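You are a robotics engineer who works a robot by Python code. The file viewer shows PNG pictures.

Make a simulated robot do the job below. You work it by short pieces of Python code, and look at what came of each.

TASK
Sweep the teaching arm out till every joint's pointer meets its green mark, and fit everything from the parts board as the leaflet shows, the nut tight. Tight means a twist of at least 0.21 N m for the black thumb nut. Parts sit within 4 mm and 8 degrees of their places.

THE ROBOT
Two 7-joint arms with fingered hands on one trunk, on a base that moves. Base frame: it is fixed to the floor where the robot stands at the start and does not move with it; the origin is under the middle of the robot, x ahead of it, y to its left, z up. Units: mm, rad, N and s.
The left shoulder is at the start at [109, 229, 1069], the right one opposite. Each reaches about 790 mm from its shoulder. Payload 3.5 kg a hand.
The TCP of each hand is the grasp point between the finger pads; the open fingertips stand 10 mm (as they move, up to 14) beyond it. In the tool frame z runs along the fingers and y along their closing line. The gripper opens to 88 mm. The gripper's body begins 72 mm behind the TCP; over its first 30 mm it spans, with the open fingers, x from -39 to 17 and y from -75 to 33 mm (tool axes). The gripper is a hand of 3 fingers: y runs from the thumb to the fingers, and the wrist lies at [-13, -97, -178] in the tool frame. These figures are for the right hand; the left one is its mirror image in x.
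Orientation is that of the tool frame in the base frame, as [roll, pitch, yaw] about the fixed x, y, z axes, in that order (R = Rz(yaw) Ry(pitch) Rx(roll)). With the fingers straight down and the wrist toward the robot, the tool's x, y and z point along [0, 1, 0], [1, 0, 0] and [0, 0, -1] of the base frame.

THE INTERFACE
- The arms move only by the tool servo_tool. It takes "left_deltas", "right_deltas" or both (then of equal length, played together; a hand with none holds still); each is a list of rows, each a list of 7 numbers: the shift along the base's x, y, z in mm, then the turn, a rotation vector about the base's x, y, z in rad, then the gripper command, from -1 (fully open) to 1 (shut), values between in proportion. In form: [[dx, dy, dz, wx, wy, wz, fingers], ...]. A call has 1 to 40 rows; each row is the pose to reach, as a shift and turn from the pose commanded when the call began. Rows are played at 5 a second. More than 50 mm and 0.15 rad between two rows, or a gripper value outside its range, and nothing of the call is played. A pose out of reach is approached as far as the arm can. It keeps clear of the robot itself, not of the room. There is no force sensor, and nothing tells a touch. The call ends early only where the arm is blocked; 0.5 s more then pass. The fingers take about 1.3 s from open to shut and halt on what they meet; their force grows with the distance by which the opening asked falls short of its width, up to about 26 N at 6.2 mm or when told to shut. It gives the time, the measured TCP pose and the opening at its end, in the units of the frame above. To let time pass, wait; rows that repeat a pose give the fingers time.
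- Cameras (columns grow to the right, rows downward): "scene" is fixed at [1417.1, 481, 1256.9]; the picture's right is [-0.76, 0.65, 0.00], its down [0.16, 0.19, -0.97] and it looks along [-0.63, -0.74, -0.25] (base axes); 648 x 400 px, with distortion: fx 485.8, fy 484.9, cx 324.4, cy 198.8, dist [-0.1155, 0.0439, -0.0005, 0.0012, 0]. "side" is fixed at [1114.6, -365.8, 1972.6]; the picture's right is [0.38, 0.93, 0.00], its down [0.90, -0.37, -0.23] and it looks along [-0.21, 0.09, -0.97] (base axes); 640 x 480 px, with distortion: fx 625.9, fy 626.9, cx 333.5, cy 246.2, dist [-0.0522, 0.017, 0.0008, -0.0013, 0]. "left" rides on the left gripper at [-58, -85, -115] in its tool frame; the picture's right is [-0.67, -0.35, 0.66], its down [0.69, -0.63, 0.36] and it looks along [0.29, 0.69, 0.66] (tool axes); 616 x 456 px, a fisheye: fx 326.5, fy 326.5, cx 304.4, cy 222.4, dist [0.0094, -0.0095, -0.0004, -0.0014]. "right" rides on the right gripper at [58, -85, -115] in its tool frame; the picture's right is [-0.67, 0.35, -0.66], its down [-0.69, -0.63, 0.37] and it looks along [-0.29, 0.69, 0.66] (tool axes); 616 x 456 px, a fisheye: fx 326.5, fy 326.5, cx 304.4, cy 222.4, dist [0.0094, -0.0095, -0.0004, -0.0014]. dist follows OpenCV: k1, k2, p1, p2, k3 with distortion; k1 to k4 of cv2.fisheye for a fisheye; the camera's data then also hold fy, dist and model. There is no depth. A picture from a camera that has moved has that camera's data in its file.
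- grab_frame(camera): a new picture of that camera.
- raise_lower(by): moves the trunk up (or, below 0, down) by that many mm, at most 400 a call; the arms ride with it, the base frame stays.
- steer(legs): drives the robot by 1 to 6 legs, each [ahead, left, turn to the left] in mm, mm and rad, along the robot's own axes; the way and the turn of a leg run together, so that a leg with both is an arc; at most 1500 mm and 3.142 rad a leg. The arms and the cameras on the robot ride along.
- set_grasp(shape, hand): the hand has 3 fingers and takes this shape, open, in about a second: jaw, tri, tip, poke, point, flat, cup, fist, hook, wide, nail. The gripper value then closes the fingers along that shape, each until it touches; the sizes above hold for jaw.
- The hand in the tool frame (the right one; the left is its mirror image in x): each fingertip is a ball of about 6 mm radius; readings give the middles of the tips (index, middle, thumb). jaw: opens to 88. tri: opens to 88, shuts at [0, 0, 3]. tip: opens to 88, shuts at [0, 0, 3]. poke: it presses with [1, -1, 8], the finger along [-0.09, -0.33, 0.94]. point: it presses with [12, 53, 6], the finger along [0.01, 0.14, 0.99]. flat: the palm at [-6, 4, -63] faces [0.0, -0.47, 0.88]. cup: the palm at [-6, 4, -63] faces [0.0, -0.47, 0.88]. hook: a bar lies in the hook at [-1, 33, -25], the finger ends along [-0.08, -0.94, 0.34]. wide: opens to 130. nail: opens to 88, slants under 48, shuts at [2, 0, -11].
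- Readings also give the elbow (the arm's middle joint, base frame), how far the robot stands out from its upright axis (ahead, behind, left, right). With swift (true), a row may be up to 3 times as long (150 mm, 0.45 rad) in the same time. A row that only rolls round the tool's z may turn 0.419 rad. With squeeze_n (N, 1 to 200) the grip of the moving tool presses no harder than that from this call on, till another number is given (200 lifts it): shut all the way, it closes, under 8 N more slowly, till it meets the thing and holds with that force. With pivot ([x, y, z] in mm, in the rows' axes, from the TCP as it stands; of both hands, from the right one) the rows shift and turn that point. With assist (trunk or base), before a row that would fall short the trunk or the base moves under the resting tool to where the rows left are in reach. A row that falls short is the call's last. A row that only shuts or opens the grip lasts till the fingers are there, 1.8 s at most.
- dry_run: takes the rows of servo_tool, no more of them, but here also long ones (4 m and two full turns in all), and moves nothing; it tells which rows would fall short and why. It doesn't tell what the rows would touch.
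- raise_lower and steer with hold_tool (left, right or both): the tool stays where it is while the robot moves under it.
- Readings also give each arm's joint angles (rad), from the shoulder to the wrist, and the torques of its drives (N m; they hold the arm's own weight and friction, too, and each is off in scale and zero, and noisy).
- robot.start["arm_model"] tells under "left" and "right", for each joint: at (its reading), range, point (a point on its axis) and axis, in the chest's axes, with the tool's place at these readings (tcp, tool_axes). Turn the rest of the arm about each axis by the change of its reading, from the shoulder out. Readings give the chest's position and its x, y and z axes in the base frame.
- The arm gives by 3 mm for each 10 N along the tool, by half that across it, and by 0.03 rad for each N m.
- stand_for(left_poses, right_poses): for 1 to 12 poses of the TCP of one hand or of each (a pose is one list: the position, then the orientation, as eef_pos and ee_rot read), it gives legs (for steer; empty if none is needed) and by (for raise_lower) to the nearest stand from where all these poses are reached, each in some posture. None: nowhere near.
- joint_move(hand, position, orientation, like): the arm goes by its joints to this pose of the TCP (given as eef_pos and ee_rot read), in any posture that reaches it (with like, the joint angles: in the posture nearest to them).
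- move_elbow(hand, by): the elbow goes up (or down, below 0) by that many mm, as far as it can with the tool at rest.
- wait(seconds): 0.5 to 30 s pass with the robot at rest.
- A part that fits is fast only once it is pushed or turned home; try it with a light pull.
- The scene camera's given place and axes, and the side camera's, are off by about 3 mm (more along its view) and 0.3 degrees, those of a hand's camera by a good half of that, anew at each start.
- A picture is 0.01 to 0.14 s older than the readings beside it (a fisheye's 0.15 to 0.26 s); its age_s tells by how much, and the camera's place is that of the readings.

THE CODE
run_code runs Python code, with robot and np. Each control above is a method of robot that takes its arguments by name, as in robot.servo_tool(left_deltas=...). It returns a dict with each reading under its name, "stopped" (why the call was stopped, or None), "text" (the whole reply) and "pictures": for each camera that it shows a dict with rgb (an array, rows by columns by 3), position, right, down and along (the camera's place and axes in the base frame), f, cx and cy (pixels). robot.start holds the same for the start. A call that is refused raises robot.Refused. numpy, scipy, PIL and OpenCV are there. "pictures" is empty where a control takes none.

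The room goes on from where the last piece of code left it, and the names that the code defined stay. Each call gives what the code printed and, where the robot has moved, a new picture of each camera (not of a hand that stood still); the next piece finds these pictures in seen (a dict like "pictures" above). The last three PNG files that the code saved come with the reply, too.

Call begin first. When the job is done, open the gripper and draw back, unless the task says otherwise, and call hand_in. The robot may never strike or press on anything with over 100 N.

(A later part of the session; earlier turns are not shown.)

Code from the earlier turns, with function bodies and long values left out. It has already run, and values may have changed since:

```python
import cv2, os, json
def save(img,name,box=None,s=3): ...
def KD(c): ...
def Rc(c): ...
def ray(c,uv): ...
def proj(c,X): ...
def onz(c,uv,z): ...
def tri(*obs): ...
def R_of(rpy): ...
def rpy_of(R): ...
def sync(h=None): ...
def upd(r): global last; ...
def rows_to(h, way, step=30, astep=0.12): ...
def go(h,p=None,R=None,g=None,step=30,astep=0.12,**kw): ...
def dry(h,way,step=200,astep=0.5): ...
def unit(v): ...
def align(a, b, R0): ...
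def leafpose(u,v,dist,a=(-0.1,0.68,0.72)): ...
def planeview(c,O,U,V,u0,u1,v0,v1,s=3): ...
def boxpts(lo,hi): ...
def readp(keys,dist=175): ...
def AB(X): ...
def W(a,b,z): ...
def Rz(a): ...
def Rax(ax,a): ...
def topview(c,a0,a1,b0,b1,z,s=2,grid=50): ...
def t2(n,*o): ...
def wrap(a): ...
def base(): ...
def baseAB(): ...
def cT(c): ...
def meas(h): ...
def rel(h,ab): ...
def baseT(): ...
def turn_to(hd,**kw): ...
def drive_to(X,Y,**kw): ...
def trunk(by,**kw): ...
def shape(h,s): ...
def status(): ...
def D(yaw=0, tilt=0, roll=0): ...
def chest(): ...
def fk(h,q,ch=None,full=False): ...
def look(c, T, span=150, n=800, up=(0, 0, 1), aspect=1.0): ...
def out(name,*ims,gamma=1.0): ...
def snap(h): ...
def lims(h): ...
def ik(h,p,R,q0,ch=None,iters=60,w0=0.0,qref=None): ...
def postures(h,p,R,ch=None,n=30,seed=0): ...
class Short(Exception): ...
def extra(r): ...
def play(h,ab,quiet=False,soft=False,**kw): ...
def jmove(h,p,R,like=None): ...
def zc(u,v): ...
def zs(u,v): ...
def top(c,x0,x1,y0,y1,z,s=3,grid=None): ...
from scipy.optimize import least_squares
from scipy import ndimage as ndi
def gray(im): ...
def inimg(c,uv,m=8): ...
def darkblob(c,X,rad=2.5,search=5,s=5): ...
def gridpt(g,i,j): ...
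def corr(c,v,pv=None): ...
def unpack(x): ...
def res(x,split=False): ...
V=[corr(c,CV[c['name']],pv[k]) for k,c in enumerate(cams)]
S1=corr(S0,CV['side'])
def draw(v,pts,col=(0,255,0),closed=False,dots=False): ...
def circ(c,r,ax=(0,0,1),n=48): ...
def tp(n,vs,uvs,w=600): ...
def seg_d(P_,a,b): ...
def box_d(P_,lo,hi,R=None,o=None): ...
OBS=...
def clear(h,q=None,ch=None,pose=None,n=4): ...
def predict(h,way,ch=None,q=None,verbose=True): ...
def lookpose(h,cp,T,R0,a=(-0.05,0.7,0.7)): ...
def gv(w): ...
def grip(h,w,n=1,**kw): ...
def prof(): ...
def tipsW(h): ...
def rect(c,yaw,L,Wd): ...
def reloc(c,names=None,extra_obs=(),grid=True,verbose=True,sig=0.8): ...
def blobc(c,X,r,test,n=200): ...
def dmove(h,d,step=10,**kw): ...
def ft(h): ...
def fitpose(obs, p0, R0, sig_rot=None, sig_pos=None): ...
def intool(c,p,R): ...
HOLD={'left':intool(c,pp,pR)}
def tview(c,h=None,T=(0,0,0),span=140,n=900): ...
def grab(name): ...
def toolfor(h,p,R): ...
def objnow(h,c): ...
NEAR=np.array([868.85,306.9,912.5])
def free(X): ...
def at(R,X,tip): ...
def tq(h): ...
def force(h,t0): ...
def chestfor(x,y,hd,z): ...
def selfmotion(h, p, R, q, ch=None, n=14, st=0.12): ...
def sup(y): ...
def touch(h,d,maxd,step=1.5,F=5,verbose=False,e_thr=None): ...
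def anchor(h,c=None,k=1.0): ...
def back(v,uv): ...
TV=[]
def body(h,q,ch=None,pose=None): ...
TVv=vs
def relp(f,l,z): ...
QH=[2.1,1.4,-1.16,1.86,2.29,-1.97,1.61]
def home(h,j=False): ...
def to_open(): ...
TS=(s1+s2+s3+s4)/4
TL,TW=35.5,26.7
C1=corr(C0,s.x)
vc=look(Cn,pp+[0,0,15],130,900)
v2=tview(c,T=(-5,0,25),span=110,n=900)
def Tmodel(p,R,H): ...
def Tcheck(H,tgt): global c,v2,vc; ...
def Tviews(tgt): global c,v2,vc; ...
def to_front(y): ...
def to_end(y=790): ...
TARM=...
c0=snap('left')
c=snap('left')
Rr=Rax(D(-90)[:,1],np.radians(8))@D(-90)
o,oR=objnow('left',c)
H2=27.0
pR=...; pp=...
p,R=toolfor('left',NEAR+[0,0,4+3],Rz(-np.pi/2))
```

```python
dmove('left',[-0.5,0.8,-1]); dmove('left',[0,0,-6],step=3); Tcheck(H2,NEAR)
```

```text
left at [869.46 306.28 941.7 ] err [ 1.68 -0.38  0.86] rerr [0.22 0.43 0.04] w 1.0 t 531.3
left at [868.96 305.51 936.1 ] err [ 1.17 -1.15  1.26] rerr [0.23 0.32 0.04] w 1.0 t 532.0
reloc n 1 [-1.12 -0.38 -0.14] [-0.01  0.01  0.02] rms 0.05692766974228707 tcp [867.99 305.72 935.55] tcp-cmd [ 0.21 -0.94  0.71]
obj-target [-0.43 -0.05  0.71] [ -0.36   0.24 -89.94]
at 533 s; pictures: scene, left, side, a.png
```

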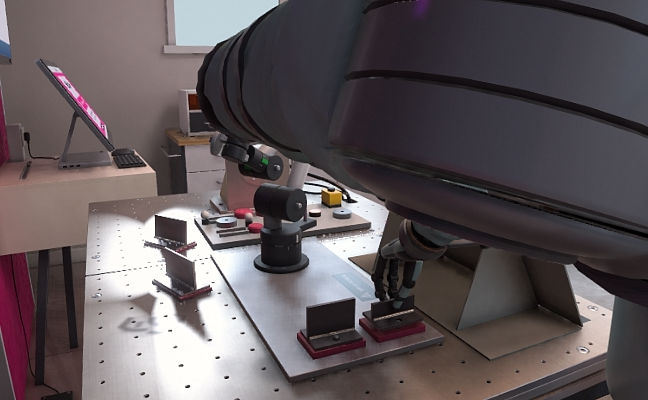

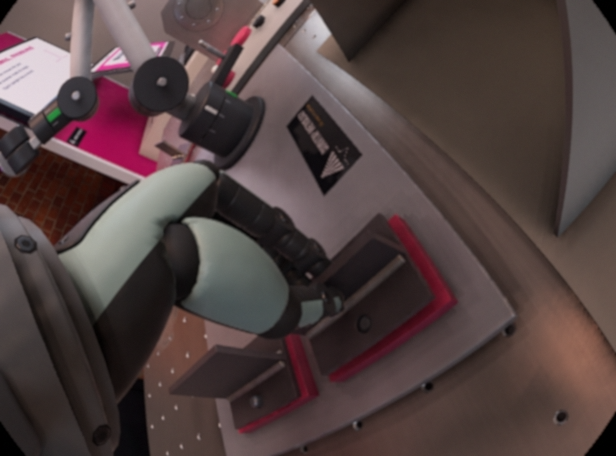

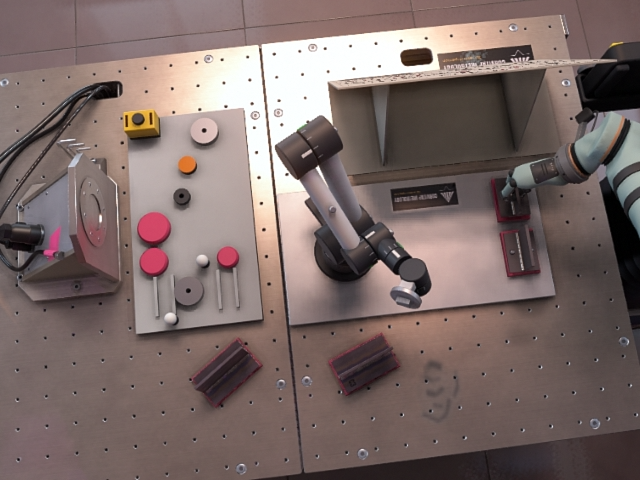

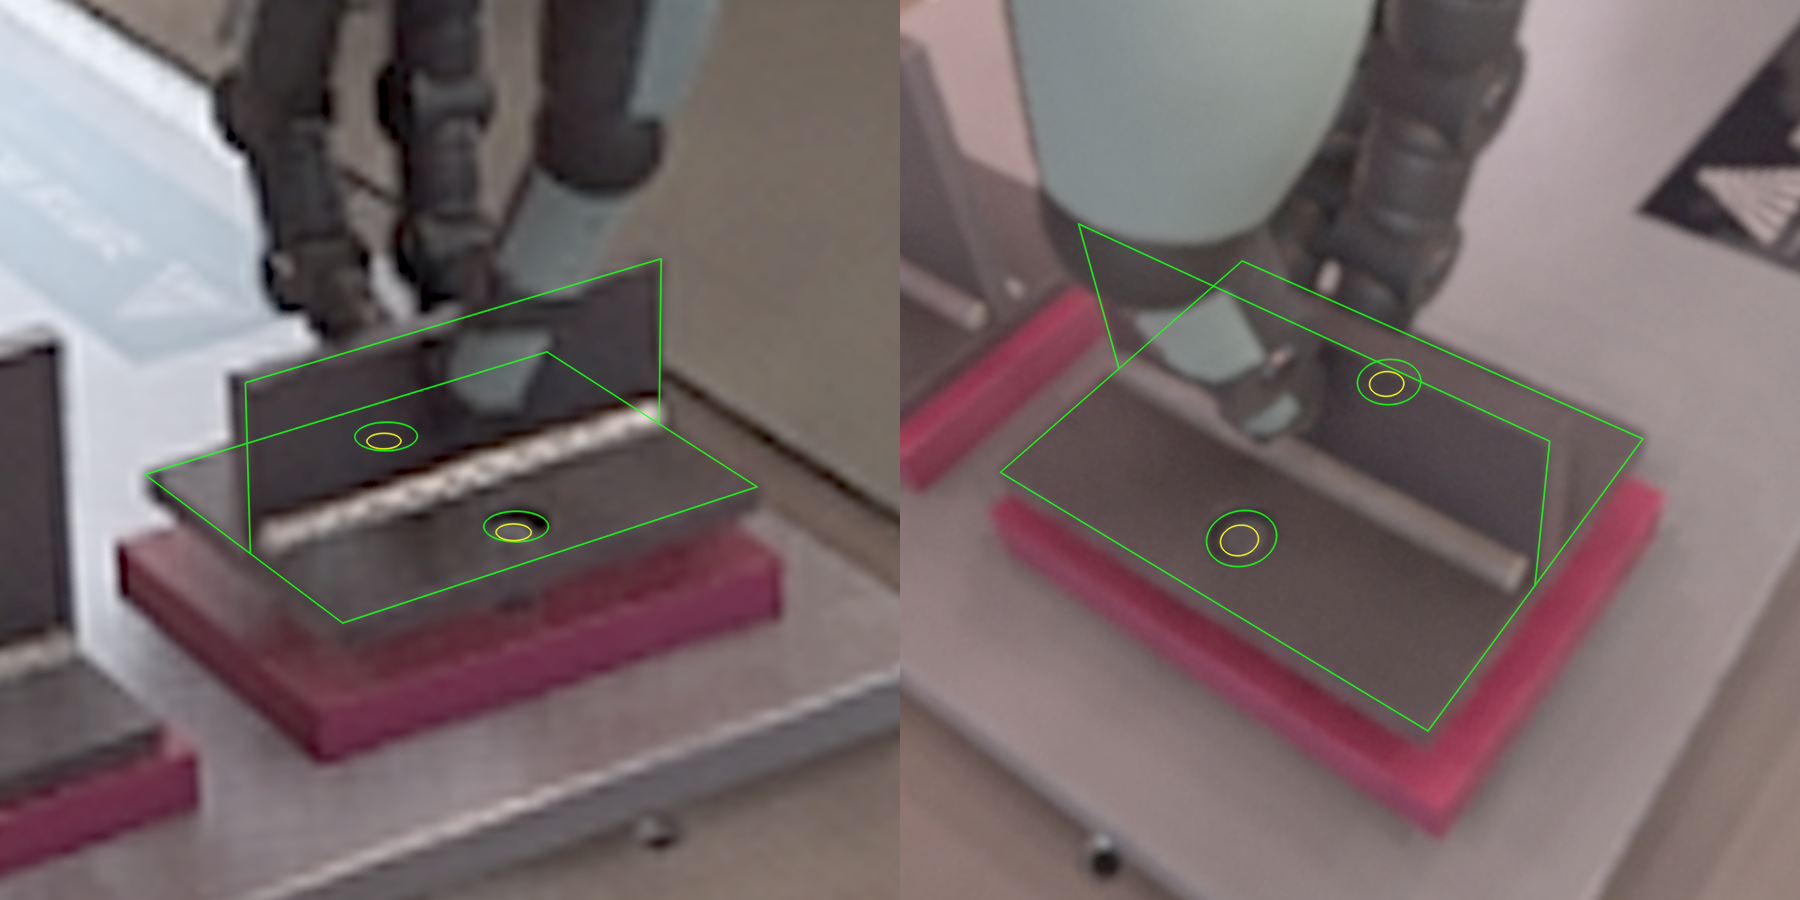

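```python
touch('left',[0,0,-1],12,step=1.5,F=4,verbose=True)
c=snap('left'); o,oR=objnow('left',c); print(o-NEAR)
if (o-NEAR)[2]<-5:
    grip('left',22,2); dmove('left',[0,0,45],step=10); go('left',[950,330,1040],D(-90))
    c=reloc(snap('left'),[]); vs=[look(c,NEAR+[40,0,0],230,900),look(grab('scene'),NEAR+[40,0,0],230,900)]
    for v in vs:
        for l in Tmodel(NEAR+[0,0,-7],Rz(-np.pi/2),H2): draw(v,l)
    out('a',*vs,gamma=0.6)
```

```text
touch [(1.5, 0.4, -1.1), (3.0, 2.0, -0.1), (4.5, -0.1, 0.6), (6.0, 2.6, -0.4), (7.5, 1.0, -0.1), (9.0, 3.1, 1.2), (10.5, 5.4, 2.6)] at [869.33 305.3  928.2 ]
[ 1.13 -0.79 -7.  ]
left at [869.11 305.35 926.1 ] err [ 1.32 -1.31  1.76] rerr [ 0.16  0.54 -0.02] w 21.5 t 538.2
left at [871.39 304.64 970.2 ] err [ 3.6  -2.02  0.86] rerr [ 0.16  0.54 -0.02] w 21.5 t 539.6
left at [ 952.48  329.5  1039.1 ] err [ 2.48 -0.5  -0.9 ] rerr [0.21 0.57 0.13] w 21.6 t 541.0
reloc n 5 [-0.61  0.32  0.62] [0.01 0.01 0.07] rms 0.2355255583583726 tcp [ 952.04  329.04 1039.87] tcp-cmd [ 2.04 -0.96 -0.13]
at 541 s; pictures: scene, left, side, a.png
```

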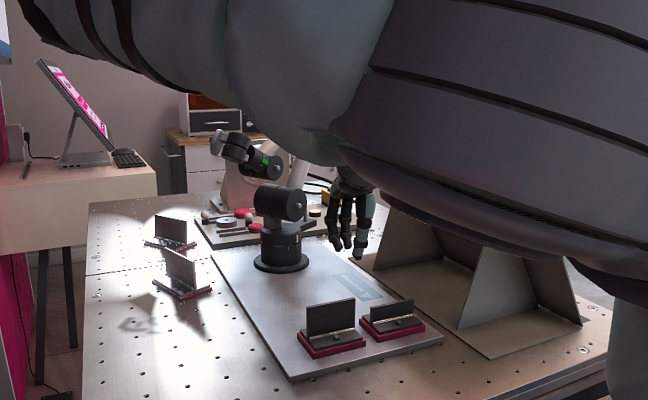

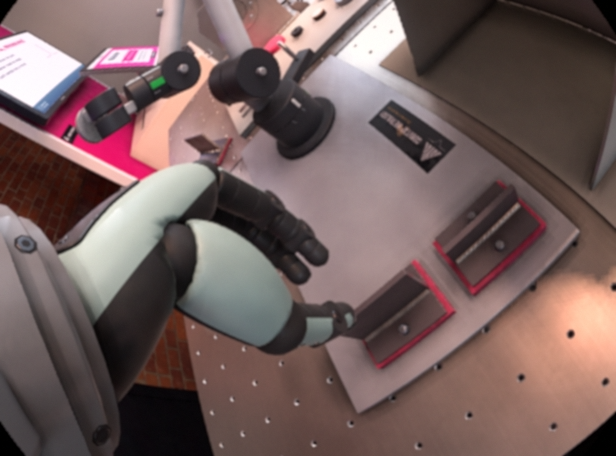

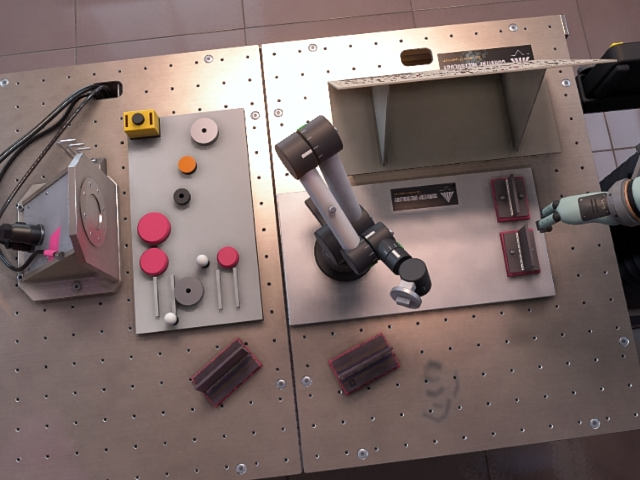

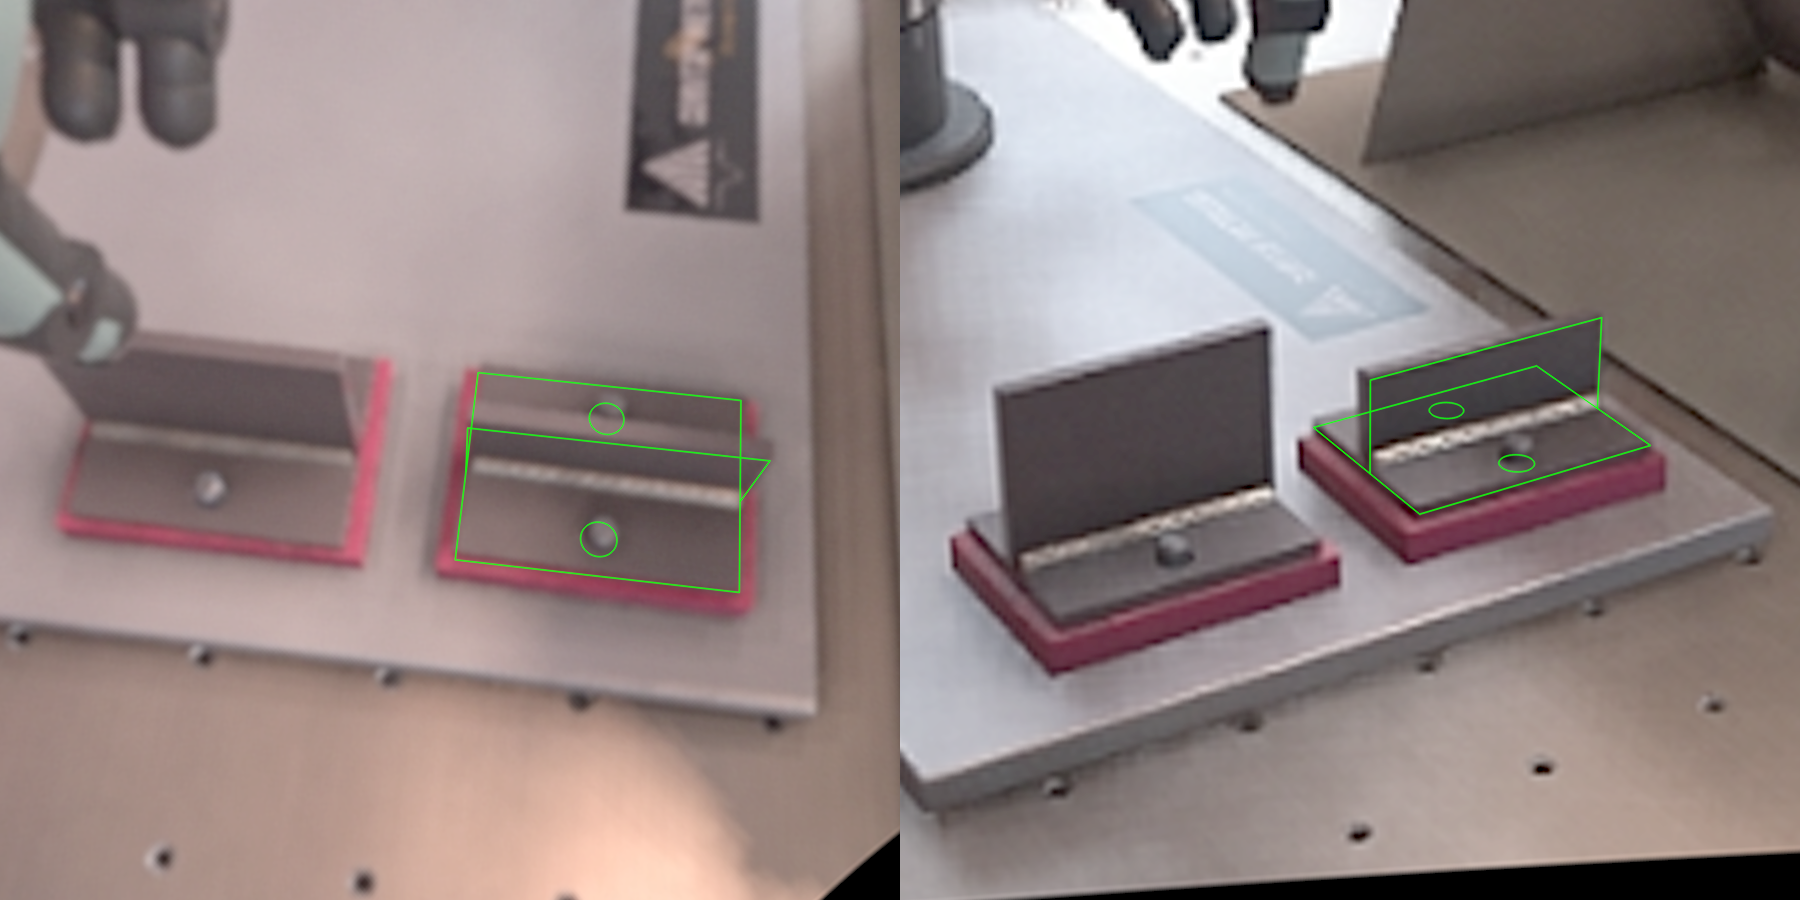

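```python
go('left',[1050,350,1150],step=40)
Tw=[1010,50,1125]
wv=[look(c,Tw,190,600) for c in TV[1:]]+[look(S1,Tw,190,600),look(C1,Tw,190,600),look(V[0],Tw,190,600)]
out('a',*wv[:3],gamma=0.55); out('b',*wv[3:],gamma=0.55)
```

```text
left at [1053.46  348.06 1148.5 ] err [ 3.46 -1.94 -1.5 ] rerr [0.2  0.57 0.25] w 21.6 t 542.8
at 543 s; pictures: scene, left, side, a.png, b.png
```

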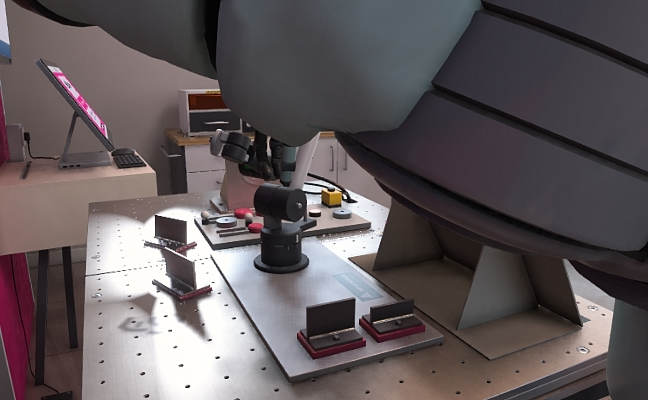

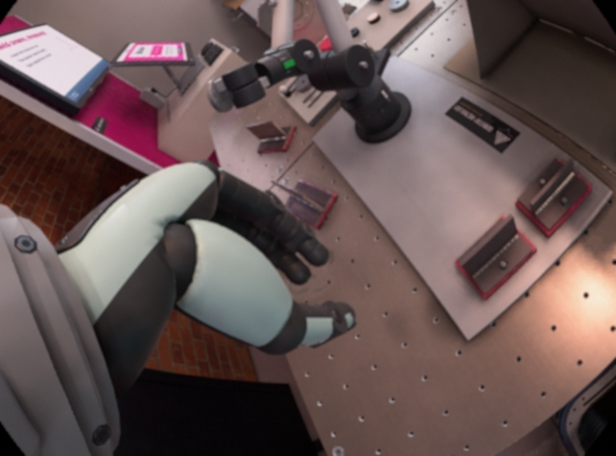

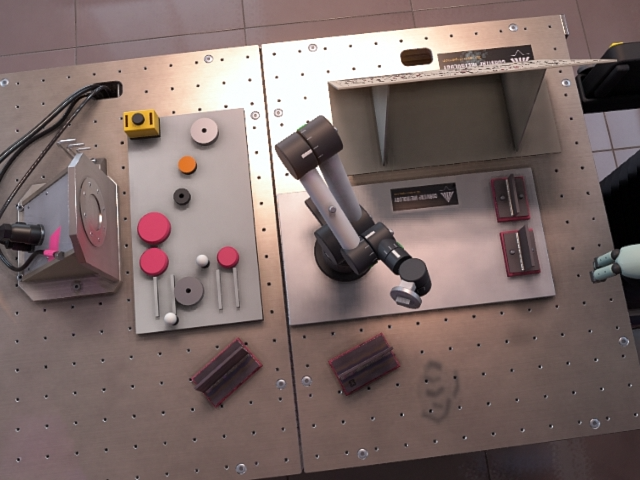

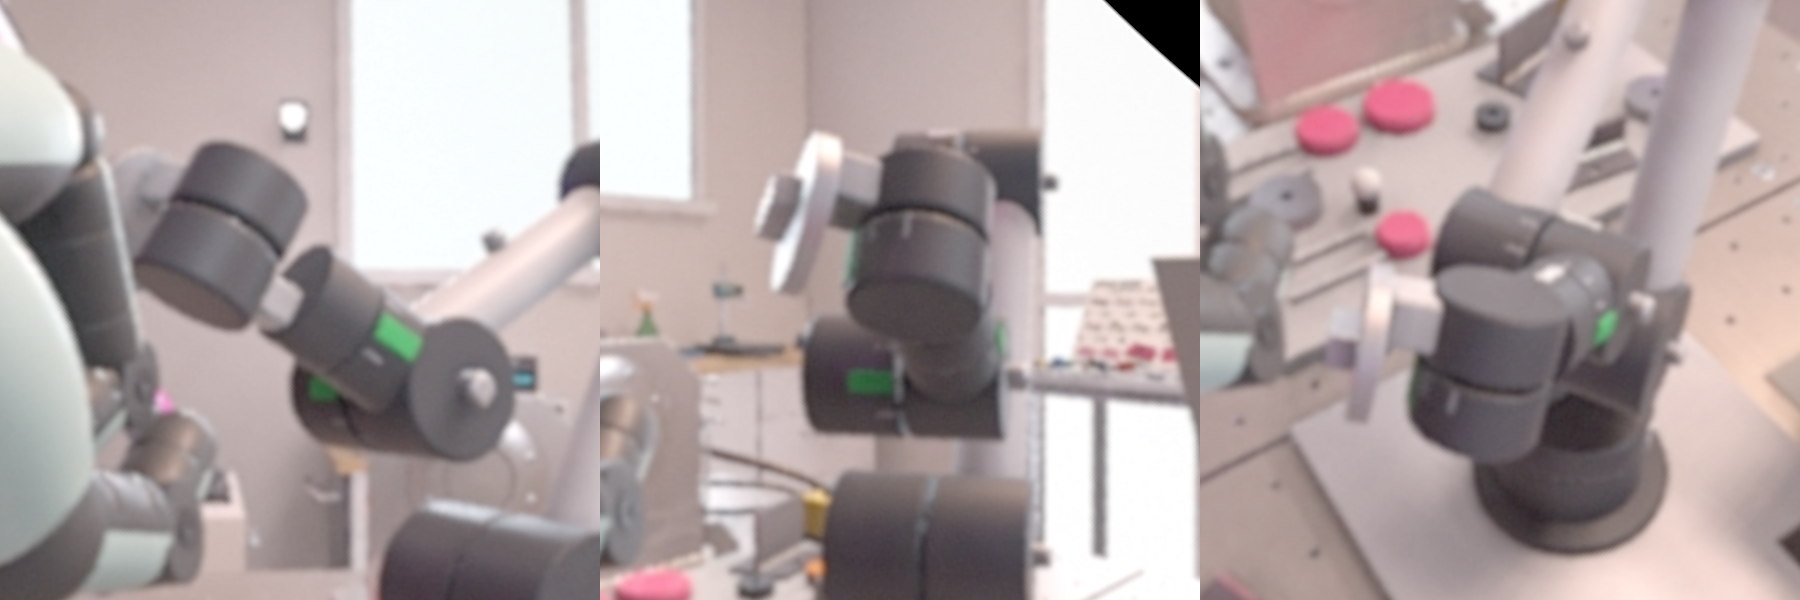

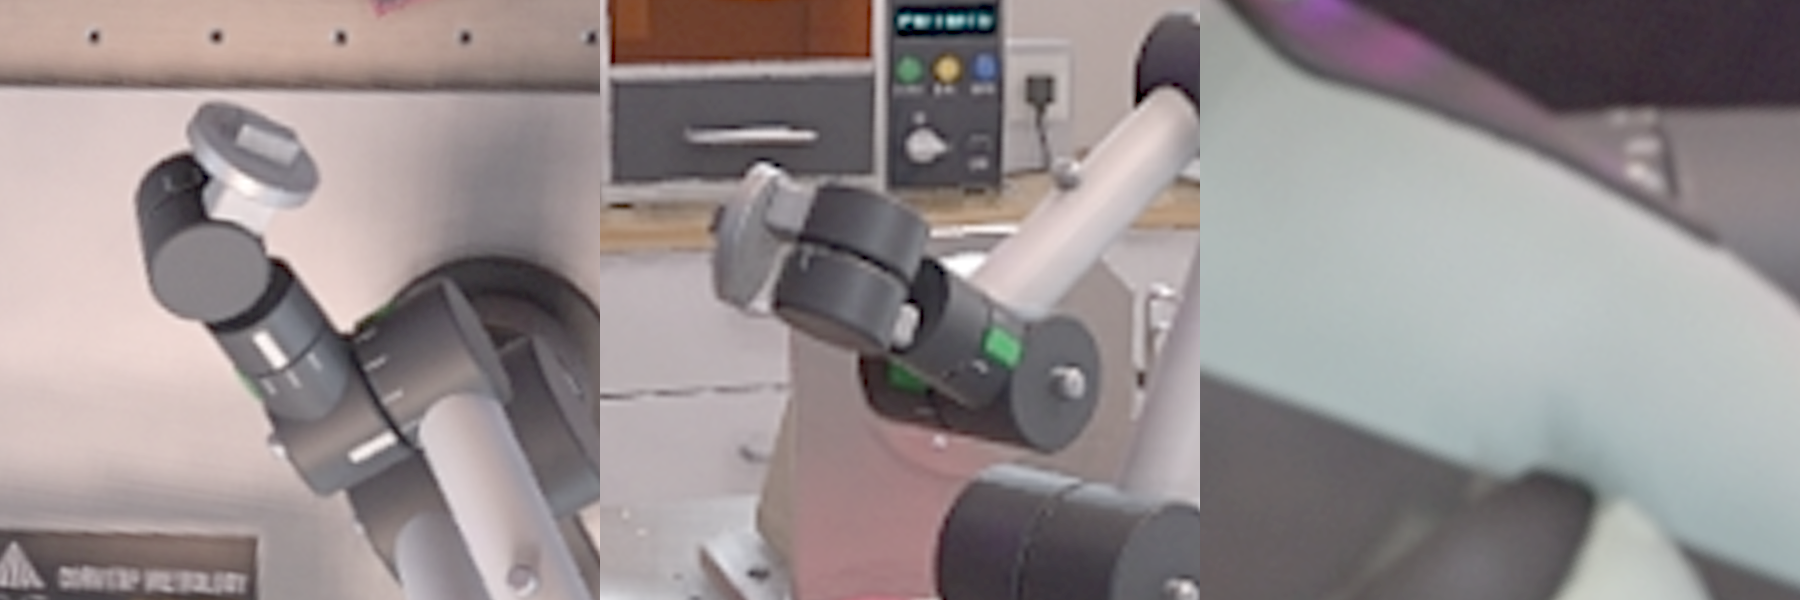

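```python
J6t=tp('J6 top',wv,[None,None,(301,296),(210,271),None])
J6b=tp('J6 bot',wv,[(196,297),(312,308),None,None,(233,327)])
TEN=tp('tenon',wv,[None,(166,205),(133,340),(268,143),None])
FS=tp('fore stud',wv,[(491,238),None,(375,36),(520,578),(464,172)])
POST=tp('post top',TVv,[(588,522),None,None,None],900) if False else None
G=dict(bx=932.,by=-2.,rf=51.,zf=900.,rb=37.5,z1=940.,z2=967.,zs=1017.6,rs=30.5,ws=41.,L1=191.5,lu=21.,ru=17.,re=27.,we1=41.,we2=37.,L2=170.6,lf=18.,rfo=14.5,rw=21.,ww1=38.,ww2=37.,l5=19.,r5=18.,d5a=42.,d5b=66.,d6=94.,r6=20.,w6a=23.,w6b=23.,dfl=36.,tfl=7.,rfl=24.,o6=0.,ofl=0.)
Q=np.array([30.,120.3,-30.3,32.,70.,45.])
def frames(G,Q):
    q=np.radians(Q); ez=np.array([0,0,1.]); u=np.array([np.cos(q[0]),np.sin(q[0]),0]); n=np.cross(ez,u)
    dirv=lambda a:np.cos(a)*u+np.sin(a)*ez
    B=np.array([G['bx'],G['by'],0.]); S_=B+ez*G['zs']; E=S_+G['L1']*dirv(q[1]); Wp=E+G['L2']*dirv(q[2])
    a5=dirv(q[3]); up5=dirv(q[3]+np.pi/2); W5=Wp+n*G['l5']
    a6=np.cos(q[4])*n+np.sin(q[4])*up5      # axis of joint 6, toward its moving half
    C6=W5+a5*G['d6']+a6*G['o6']
    b6=np.cross(a5,a6)                        # = up5 at q5=0
    f=np.cos(q[5])*a5+np.sin(q[5])*b6         # flange direction
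    return dict(u=u,n=n,B=B,S=S_,E=E,W=Wp,d1=dirv(q[1]),d2=dirv(q[2]),a5=a5,up5=up5,W5=W5,a6=a6,C6=C6,b6=b6,f=f,F=C6+f*G['dfl']+a6*G['ofl'])
def cyls(G,Q):
    F_=frames(G,Q); globals().update({'_F':F_}); n=F_['n'];B=F_['B'];ez=np.array([0,0,1.]);S_=F_['S'];E=F_['E'];Wp=F_['W'];a5=F_['a5'];a6=F_['a6'];C6=F_['C6'];f=F_['f']
    return [(B+ez*893.3,B+ez*G['zf'],G['rf']),(B+ez*G['zf'],B+ez*G['z1'],G['rb']),(B+ez*(G['z1']+1),B+ez*G['z2'],G['rb']),
     (S_-n*G['ws'],S_-n*1,G['rs']),(S_+n*1,S_+n*G['ws'],G['rs']),(S_+n*G['lu'],E+n*G['lu'],G['ru']),
     (E+n*1,E+n*G['we1'],G['re']),(E-n*G['we2'],E-n*1,G['re']),(E-n*G['lf'],Wp-n*G['lf'],G['rfo']),
     (Wp-n*G['ww2'],Wp-n*1,G['rw']),(Wp+n*1,Wp+n*G['ww1'],G['rw']),(F_['W5'],F_['W5']+a5*G['d5a'],G['r5']),(F_['W5']+a5*(G['d5a']+1),F_['W5']+a5*G['d5b'],G['r5']),
     (C6-a6*G['w6a'],C6-a6*1,G['r6']),(C6+a6*1,C6+a6*G['w6b'],G['r6']),(F_['F'],F_['F']+f*G['tfl'],G['rfl']),
     (B+ez*G['z2']-n*21,S_-n*21,17.)]
def raycyl(o,D_,a,b,r):
    ax=b-a; L=np.linalg.norm(ax); ax=ax/L; oc=o-a; da=D_@ax; oa=oc@ax
    Dp=D_-da[:,None]*ax; op=oc-oa*ax; A=(Dp*Dp).sum(1)+1e-12; Bq=Dp@op; Cq=op@op-r*r; disc=Bq*Bq-A*Cq
    ok=disc>0; sq=np.sqrt(np.maximum(disc,0)); t0=(-Bq-sq)/A; t1=(-Bq+sq)/A
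    da=np.where(np.abs(da)<1e-9,1e-9,da); s0=(0-oa)/da; s1=(L-oa)/da
    lo=np.maximum(t0,np.minimum(s0,s1)); hi=np.minimum(t1,np.maximum(s0,s1))
    return np.where(ok&(lo<hi),lo,np.inf)
def edgepts(cy,o,nc=28,nl=8):
    P_=[];T_=[];I=[]
    t=np.linspace(0,2*np.pi,nc,endpoint=False)
    for k,(a,b,r) in enumerate(cy):
        ax=unit(b-a); e1=unit(np.cross(ax,a-o)); e2=np.cross(ax,e1)
        for cc in (a,b):
            P_.append(cc+r*(np.cos(t)[:,None]*e1+np.sin(t)[:,None]*e2)); T_.append(-np.sin(t)[:,None]*e1+np.cos(t)[:,None]*e2); I+=[k]*nc
        dist=np.linalg.norm((a-o)-((a-o)@ax)*ax); s=min(r/dist,0.99); toward=-unit((a-o)-((a-o)@ax)*ax)
        for sg in (1,-1):
            w=sg*np.sqrt(1-s*s)*e1+s*toward; P_.append(a+r*w+np.linspace(0.08,0.92,nl)[:,None]*(b-a)); T_.append(np.tile(ax,(nl,1))); I+=[k]*nl
    return np.vstack(P_),np.vstack(T_),np.array(I)
def visible(cy,o,P_):
    D_=P_-o; dist=np.linalg.norm(D_,axis=1); D_=D_/dist[:,None]
    return np.min([raycyl(o,D_,a+unit(b-a)*0.3,b-unit(b-a)*0.3,r-0.4) for a,b,r in cy],axis=0)>dist-0.5
def drawarm(v,G_=None,Q_=None,col=(0,255,255)):
    cy=cyls(G if G_ is None else G_,Q if Q_ is None else Q_); P_,T_,I=edgepts(cy,v['position'],120,50); m=visible(cy,v['position'],P_)
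    v['rgb']=np.ascontiguousarray(v['rgb'])
    for uv in proj(v,P_[m]):
        if abs(uv).max()<5000: cv2.circle(v['rgb'],(int(round(uv[0])),int(round(uv[1]))),0,col,1)
    return v
F0=frames(G,Q); print(F0['C6'],(J6t+J6b)/2,F0['a6'],unit(J6t-J6b),np.linalg.norm(J6t-J6b))
def f0(x):
    g=dict(G); g['d6']=x[3]; F_=frames(g,np.r_[Q[:3],x[:3]]); return np.r_[F_['C6']+F_['a6']*23-J6t,F_['C6']-F_['a6']*23-J6b,F_['C6']+F_['f']*x[4]-TEN]
s=least_squares(f0,[32,70,45,94,50]); print(s.x,s.fun); Q[3:]=s.x[:3]; G['d6']=s.x[3]
out('a',*[drawarm(look(c,[930,0,1060],400,900)) for c in TV[1:3]],gamma=0.7)
```

```text
J6 top [1024.63   73.77 1156.91] [1.0, 0.9]
J6 bot [1039.91   81.61 1122.95] [0.9, 1.7, 1.7]
tenon [1066.47   56.02 1150.21] [8.1, 7.5, 11.2]
fore stud [ 930.57  -21.75 1155.87] [0.9, 1.4, 1.9, 1.1]
[1035.43   79.65 1146.68] [1032.27   77.69 1139.93] [-0.6   0.05  0.8 ] [-0.4  -0.21  0.89] 38.05358719357855
[29.28 89.33 59.25 87.36 41.88] [-2.14 -1.27  2.75  2.34  1.67 -3.41 -0.11 -0.06  0.23]
at 543 s; pictures: a.png
```

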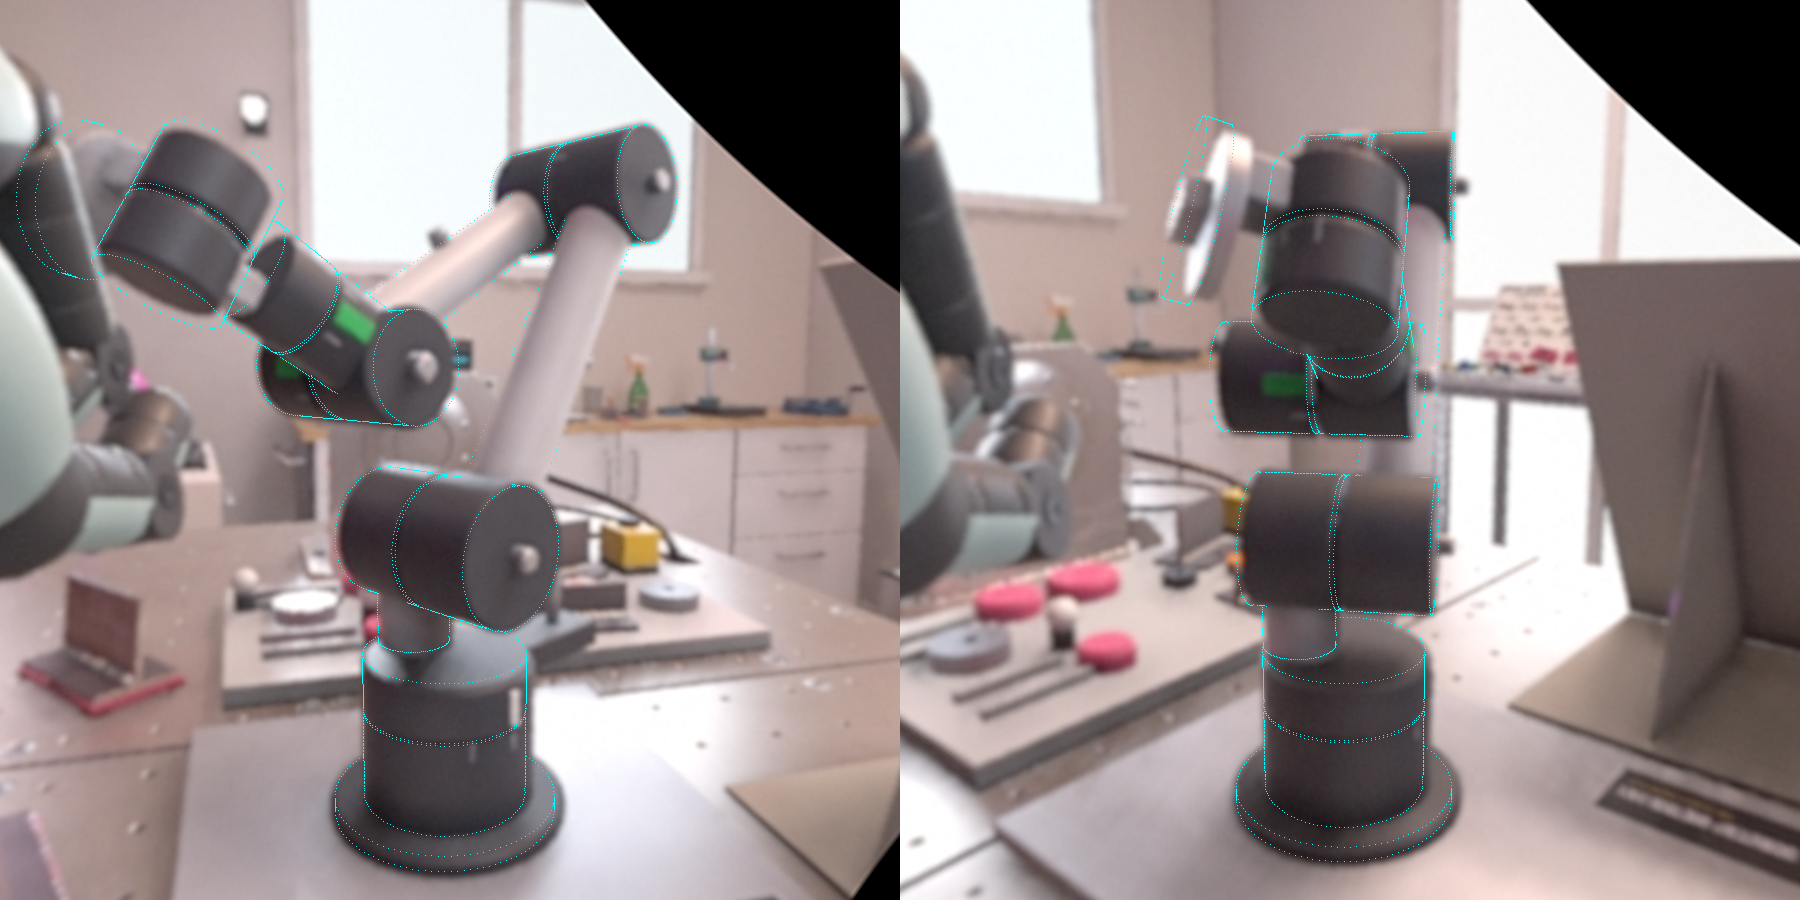

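```python
def prep(c):
    if '_g' not in c: c['_g']=ndi.gaussian_filter((c['rgb'].astype(np.float32)/255)**0.55,(0.5,0.5,0))
    return c['_g']
def findedges(c,cy,mm,mask=None,links=None):
    o=c['position']; P_,T_,I=edgepts(cy,o); m=visible(cy,o,P_); uv=proj(c,P_); m&=inimg(c,uv,8)
    if links is not None: m&=np.isin(I,links)
    t=proj(c,P_+T_*0.5)-uv; tl=np.linalg.norm(t,axis=1); m&=tl>1e-3; nr=np.c_[-t[:,1],t[:,0]]/np.maximum(tl,1e-6)[:,None]
    Rpx=np.clip(mm*c['f']/np.linalg.norm(P_-o,axis=1),1.5,12); ss=np.linspace(-1,1,25)
    im=prep(c); smp=lambda U:np.stack([ndi.map_coordinates(im[...,k],[U[...,1],U[...,0]],order=1,mode='nearest') for k in range(3)],-1)
    U=uv[:,None]+(ss[None]*Rpx[:,None])[...,None]*nr[:,None]; tt=t/np.maximum(tl,1e-6)[:,None]
    gsum=0
    for dt in (-1,0,1): gsum=gsum+smp(U+0.5*nr[:,None]+dt*tt[:,None])-smp(U-0.5*nr[:,None]+dt*tt[:,None])
    gm=np.linalg.norm(gsum/3,axis=-1); j=(gm*(1-0.35*ss**2)).argmax(1); st=gm[np.arange(len(j)),j]
    m&=(j>0)&(j<24)&(st>0.025)
    idx=np.nonzero(m)[0]
    return idx,U[idx,j[idx]],nr[idx],np.clip(st[idx]/0.08,0,1)
def fitarm(cs,keys=(),qs=range(6),mms=(4,2.5,1.5),links=None,qsig=8):
    global G,Q
    keys=list(keys); qs=list(qs)
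    for mm in mms:
        G0=dict(G);Q0=Q.copy(); cy=cyls(G,Q); E_=[findedges(c,cy,mm,links=links) for c in cs]
        def un(x):
            g=dict(G0); q=Q0.copy()
            for k,v in zip(keys,x): g[k]+=v
            q[qs]+=x[len(keys):]; return g,q
        def f(x):
            cy=cyls(*un(x)); r=[]
            for c,(idx,U,nr,w) in zip(cs,E_):
                P_=edgepts(cy,c['position'])[0][idx]; r.append(((proj(c,P_)-U)*nr).sum(1)*w/0.5)
            return np.concatenate(r+[x[:len(keys)]/2,x[len(keys):]/qsig])
        s=least_squares(f,np.zeros(len(keys)+len(qs)),loss='cauchy',max_nfev=12); G,Q=un(s.x)
    print('Q',Q,'n',[len(e[0]) for e in E_],'med res px',round(float(np.median(np.abs(s.fun)))*0.5,2))
G.update(r6=18.,w6a=19.,w6b=19.,dfl=29.,rfl=22.,r5=16.5,d5b=63.,ww1=35.,ww2=35.,l5=17.5)
import time; t=time.time()
fitarm(TV+[S1,C1,V[0]],keys=[k for k in G if k not in ('o6',)])
print({k:round(v,1) for k,v in G.items()},time.time()-t)
out('a',*[drawarm(look(c,[950,20,1080],330,900)) for c in TV[1:3]],gamma=0.7)
out('b',*[drawarm(look(c,[950,20,1100],330,900)) for c in (TV[3],S1)],gamma=0.7)
```

```text
Q [ 29.79 120.06 -30.26  29.66  90.22  59.95] n [394, 612, 573, 489, 525, 654, 74] med res px 0.28
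{'bx': np.float64(931.0), 'by': np.float64(-0.9), 'rf': np.float64(54.2), 'zf': np.float64(899.4), 'rb': np.float64(38.8), 'z1': np.float64(940.1), 'z2': np.float64(965.3), 'zs': np.float64(1018.2), 'rs': np.float64(31.2), 'ws': np.float64(40.3), 'L1': np.float64(190.0), 'lu': np.float64(21.3), 'ru': np.float64(16.0), 're': np.float64(27.2), 'we1': np.float64(39.8), 'we2': np.float64(34.7), 'L2': np.float64(170.7), 'lf': np.float64(17.9), 'rfo': np.float64(14.1), 'rw': np.float64(21.9), 'ww1': np.float64(34.7), 'ww2': np.float64(34.0), 'l5': np.float64(18.6), 'r5': np.float64(16.6), 'd5a': np.float64(37.6), 'd5b': np.float64(59.8), 'd6': np.float64(87.6), 'r6': np.float64(18.7), 'w6a': np.float64(19.8), 'w6b': np.float64(20.0), 'dfl': np.float64(30.3), 'tfl': np.float64(5.8), 'rfl': np.float64(21.9), 'o6': 0.0, 'ofl': np.float64(0.4)} 67.91067838668823
at 543 s; pictures: a.png, b.png
```

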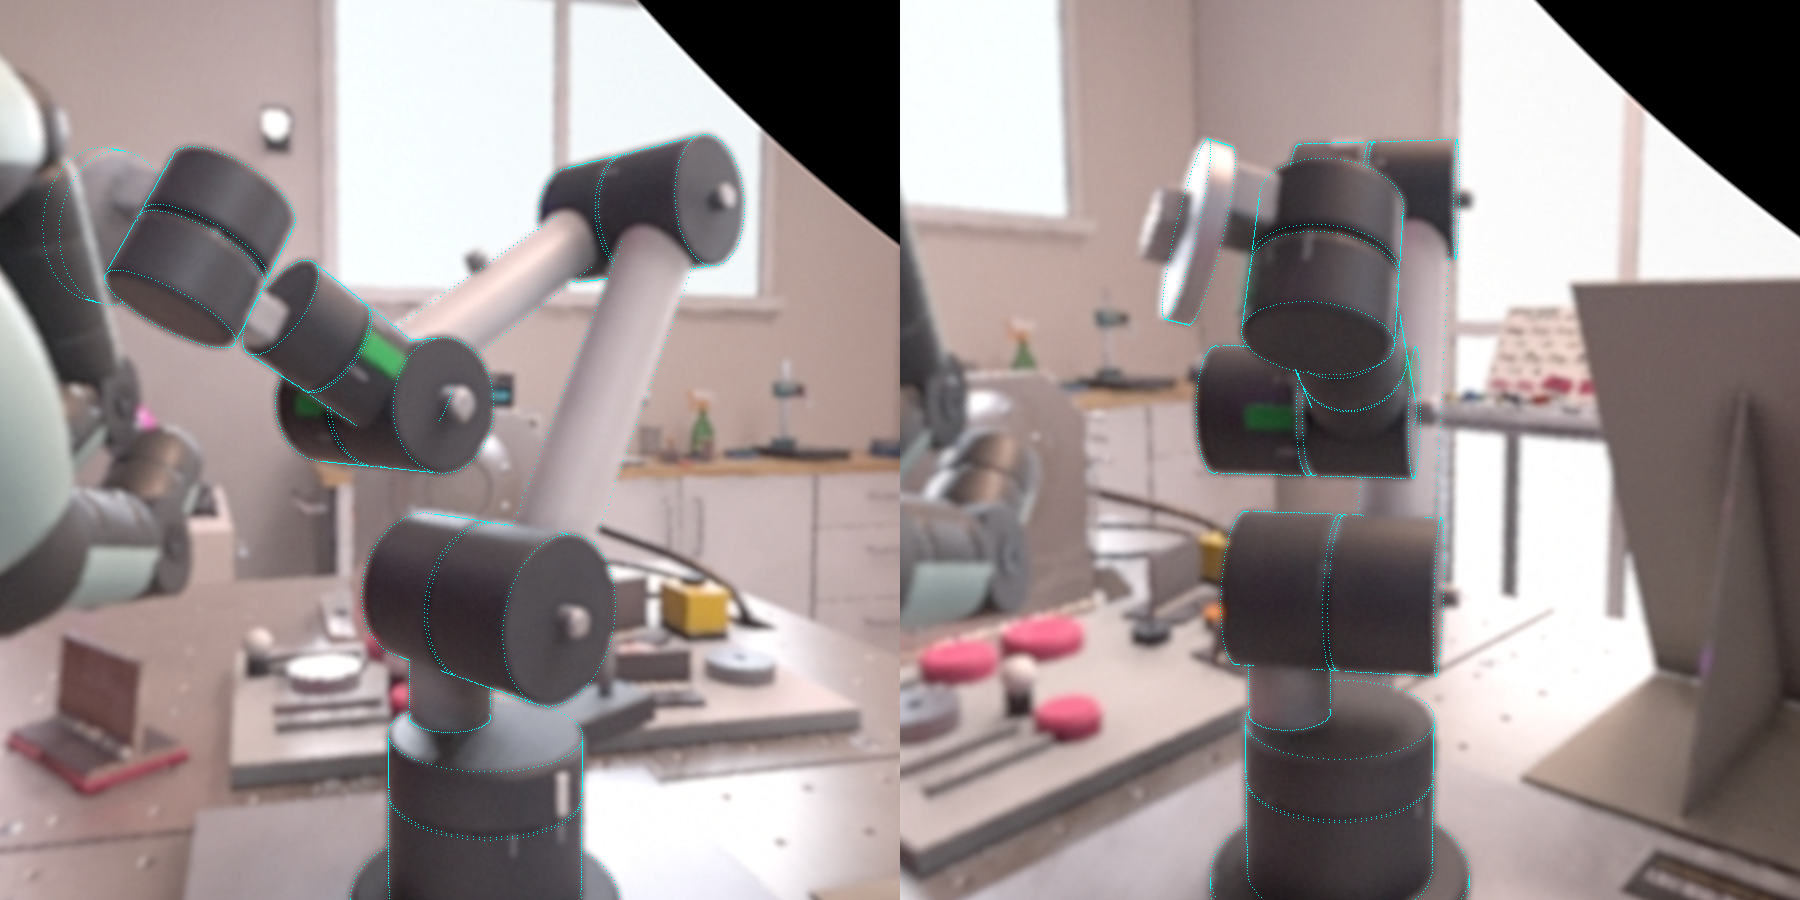

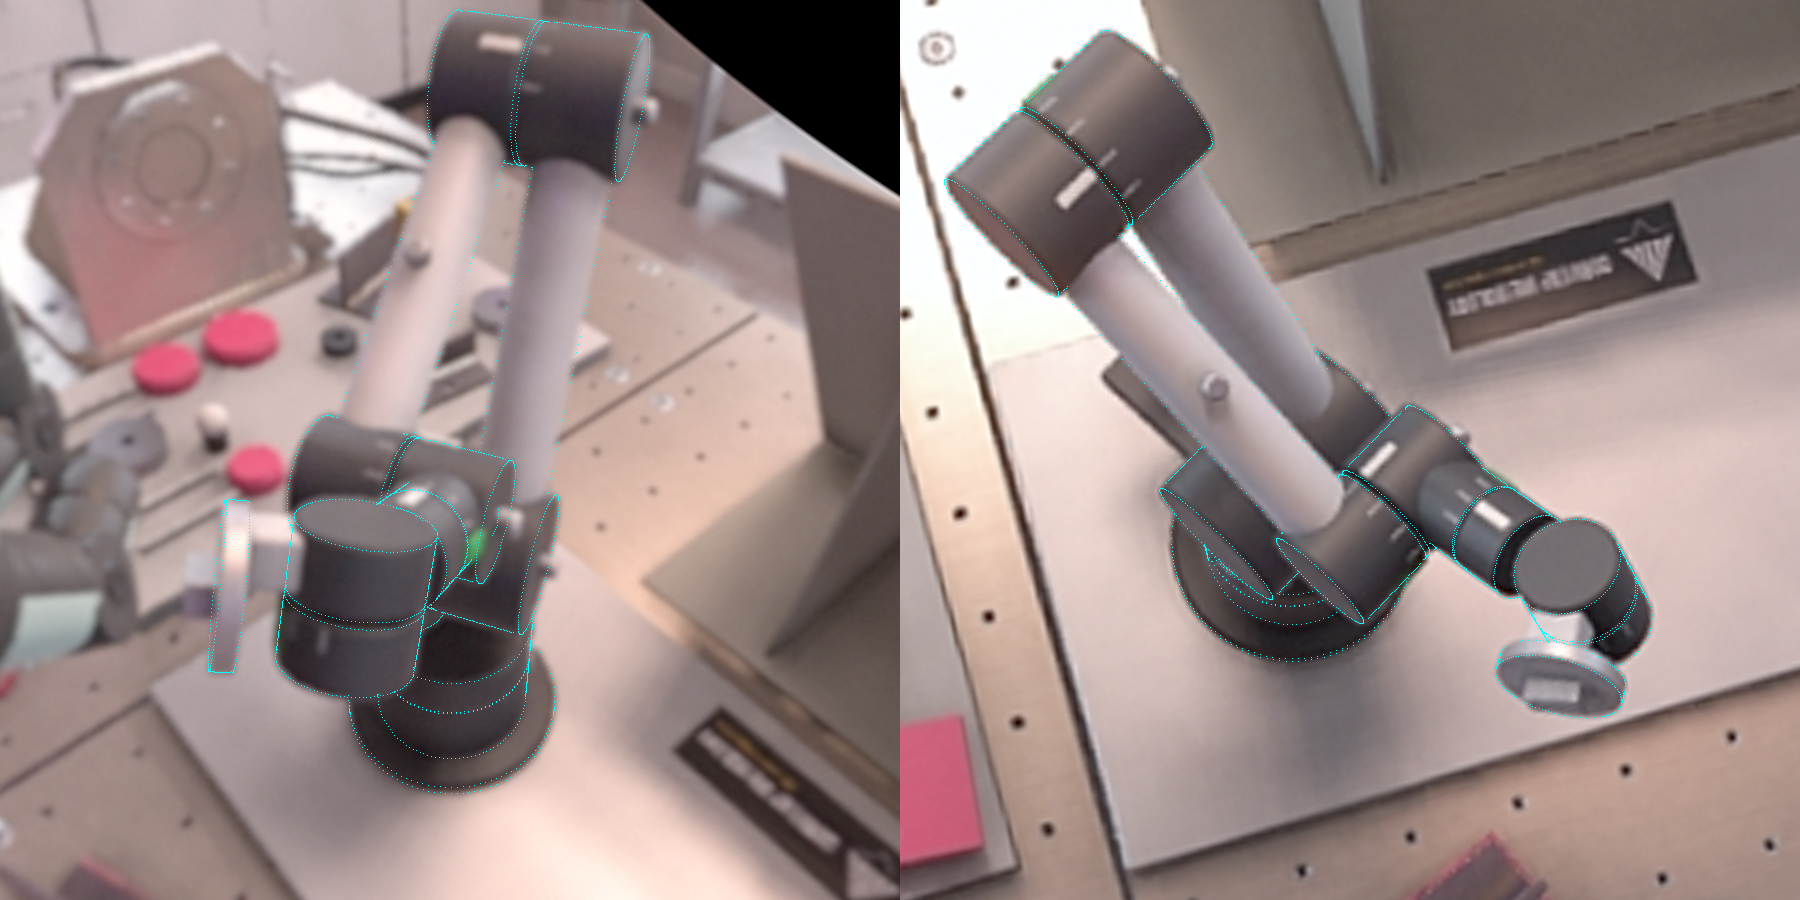

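```python
def setarm(q=None):
    global TARM
    q=Q if q is None else q; cy=cyls(G,q); F_=frames(G,q)
    TARM=[]
    for a,b,r in cy: TARM.append((a,b,r))
    TARM.append((F_['B']+[0,0,955]-F_['u']*30,F_['B']+[0,0,955]-F_['u']*100,17))
def cyl_d(P_,a,b,r):
    ax=b-a; L=np.linalg.norm(ax); ax=ax/L; t=(P_-a)@ax; rad=np.linalg.norm(P_-a-t[:,None]*ax,axis=1)-r; al=np.maximum(-t,t-L)
    return np.hypot(np.maximum(rad,0),np.maximum(al,0))+np.minimum(np.maximum(rad,al),0)
OBS['tarm']=lambda P_:np.min([cyl_d(P_,np.array(a,float),np.array(b,float),r) for a,b,r in TARM],axis=0)
OBS['tees']=lambda P_:box_d(P_,[828,277,890],[1009,337,954])
setarm()
def about(p,R,o,ax,deg):
    M=Rax(ax,np.radians(deg)); return o+M@(p-o),M@R
def pathcheck(h,poses,ch,q0,qs=None,skip=('fingers','thumb')):
    q=np.array(q0,float); worst={}; L=lims(h); mm=9; me=0
    for i,(p,R) in enumerate(poses):
        if qs is not None: setarm(qs[i])
        q,e,pts=ik(h,p,R,q,ch,60 if i==0 else 20,1.0 if i==0 else 0); me=max(me,e); mm=min(mm,np.minimum(q-L[:,0],L[:,1]-q).min())
        for d,k,o in clear(h,q,ch,n=99):
            if not(o=='tarm' and k in skip): worst[k,o]=min(worst.get((k,o),999),d)
    setarm()
    print('   err',round(me,1),'margin',round(mm,2),'q',q,'elbow',pts[3].round(),sorted([(d,)+k for k,d in worst.items()])[:4])
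F0=frames(G,Q)
p0=F0['E']+F0['n']*2.5+[0,0,16]; R0=D(-60,10)
P1=[about(p0,R0,F0['B'],[0,0,1],a) for a in range(0,61,10)]; Q1=[Q+[a,0,0,0,0,0] for a in range(0,61,10)]
Q2=[np.array([90,120-a,-30-a,30-a,90,60.]) for a in range(0,61,10)]
P2=[(frames(G,q)['E']+[-21,0,0],D(-90,0,30)) for q in Q2]
P2r=[(frames(G,q)['E']+[-21,0,0],D(90,0,-30)) for q in Q2]
for y,z in [(-100,1300),(-200,1300),(-200,1200),(-300,1250)]:
    ch=chestfor(222,y,0,z); print(y,z); pathcheck('left',P1,ch,QH,Q1); pathcheck('left',P2,ch,QH,Q2)
```

```text
-100 1300
   err 0.0 margin 0.38 q [ 1.68  0.14 -1.09  0.42  1.24 -1.18  1.04] elbow [ 550.   53. 1334.] [(40, 'palm', 'tarm'), (65, 'wrist', 'tarm'), (97, 'cam', 'tarm'), (99, 'thumb', 'leaflet')]
   err 0.0 margin 0.27 q [ 1.36  0.58 -0.57  0.62  1.97 -1.49 -1.18] elbow [ 550.  214. 1291.] [(20, 'palm', 'tarm'), (60, 'wrist', 'tarm'), (97, 'cam', 'leaflet'), (98, 'cam', 'tarm')]
-200 1300
   err 0.0 margin 0.83 q [ 1.5   0.48 -0.99  0.87  1.21 -1.3   1.1 ] elbow [ 560.   66. 1312.] [(40, 'palm', 'tarm'), (65, 'wrist', 'tarm'), (97, 'cam', 'tarm'), (99, 'thumb', 'leaflet')]
   err 6.5 margin 0.24 q [ 1.44  0.63 -0.49  0.27  2.06 -1.64 -1.44] elbow [ 549.  123. 1322.] [(20, 'palm', 'tarm'), (60, 'wrist', 'tarm'), (95, 'cam', 'leaflet'), (98, 'cam', 'tarm')]
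-200 1200
   err 0.0 margin 0.75 q [ 1.71  0.56 -0.94  0.92  1.37 -1.52  1.13] elbow [ 578.   70. 1261.] [(40, 'palm', 'tarm'), (65, 'wrist', 'tarm'), (97, 'cam', 'tarm'), (99, 'thumb', 'leaflet')]
   err 0.0 margin 0.37 q [ 1.61  0.74 -0.46  0.41  2.1  -1.84 -1.17] elbow [ 563.  138. 1258.] [(20, 'palm', 'tarm'), (60, 'wrist', 'tarm'), (93, 'fore', 'leaflet'), (97, 'cam', 'leaflet')]
-300 1250
   err 0.0 margin 0.72 q [ 1.46  0.68 -0.78  0.99  1.28 -1.43  0.94] elbow [ 554.   30. 1266.] [(40, 'palm', 'tarm'), (65, 'wrist', 'tarm'), (97, 'cam', 'tarm'), (99, 'thumb', 'leaflet')]
   err 63.0 margin 0.11 q [ 1.52  0.74  0.57  0.15  1.11 -1.9  -1.5 ] elbow [ 535.   71. 1305.] [(20, 'palm', 'tarm'), (60, 'wrist', 'tarm'), (69, 'cam', 'leaflet'), (98, 'cam', 'tarm')]
at 543 s; pictures: none, as the robot has not moved
```

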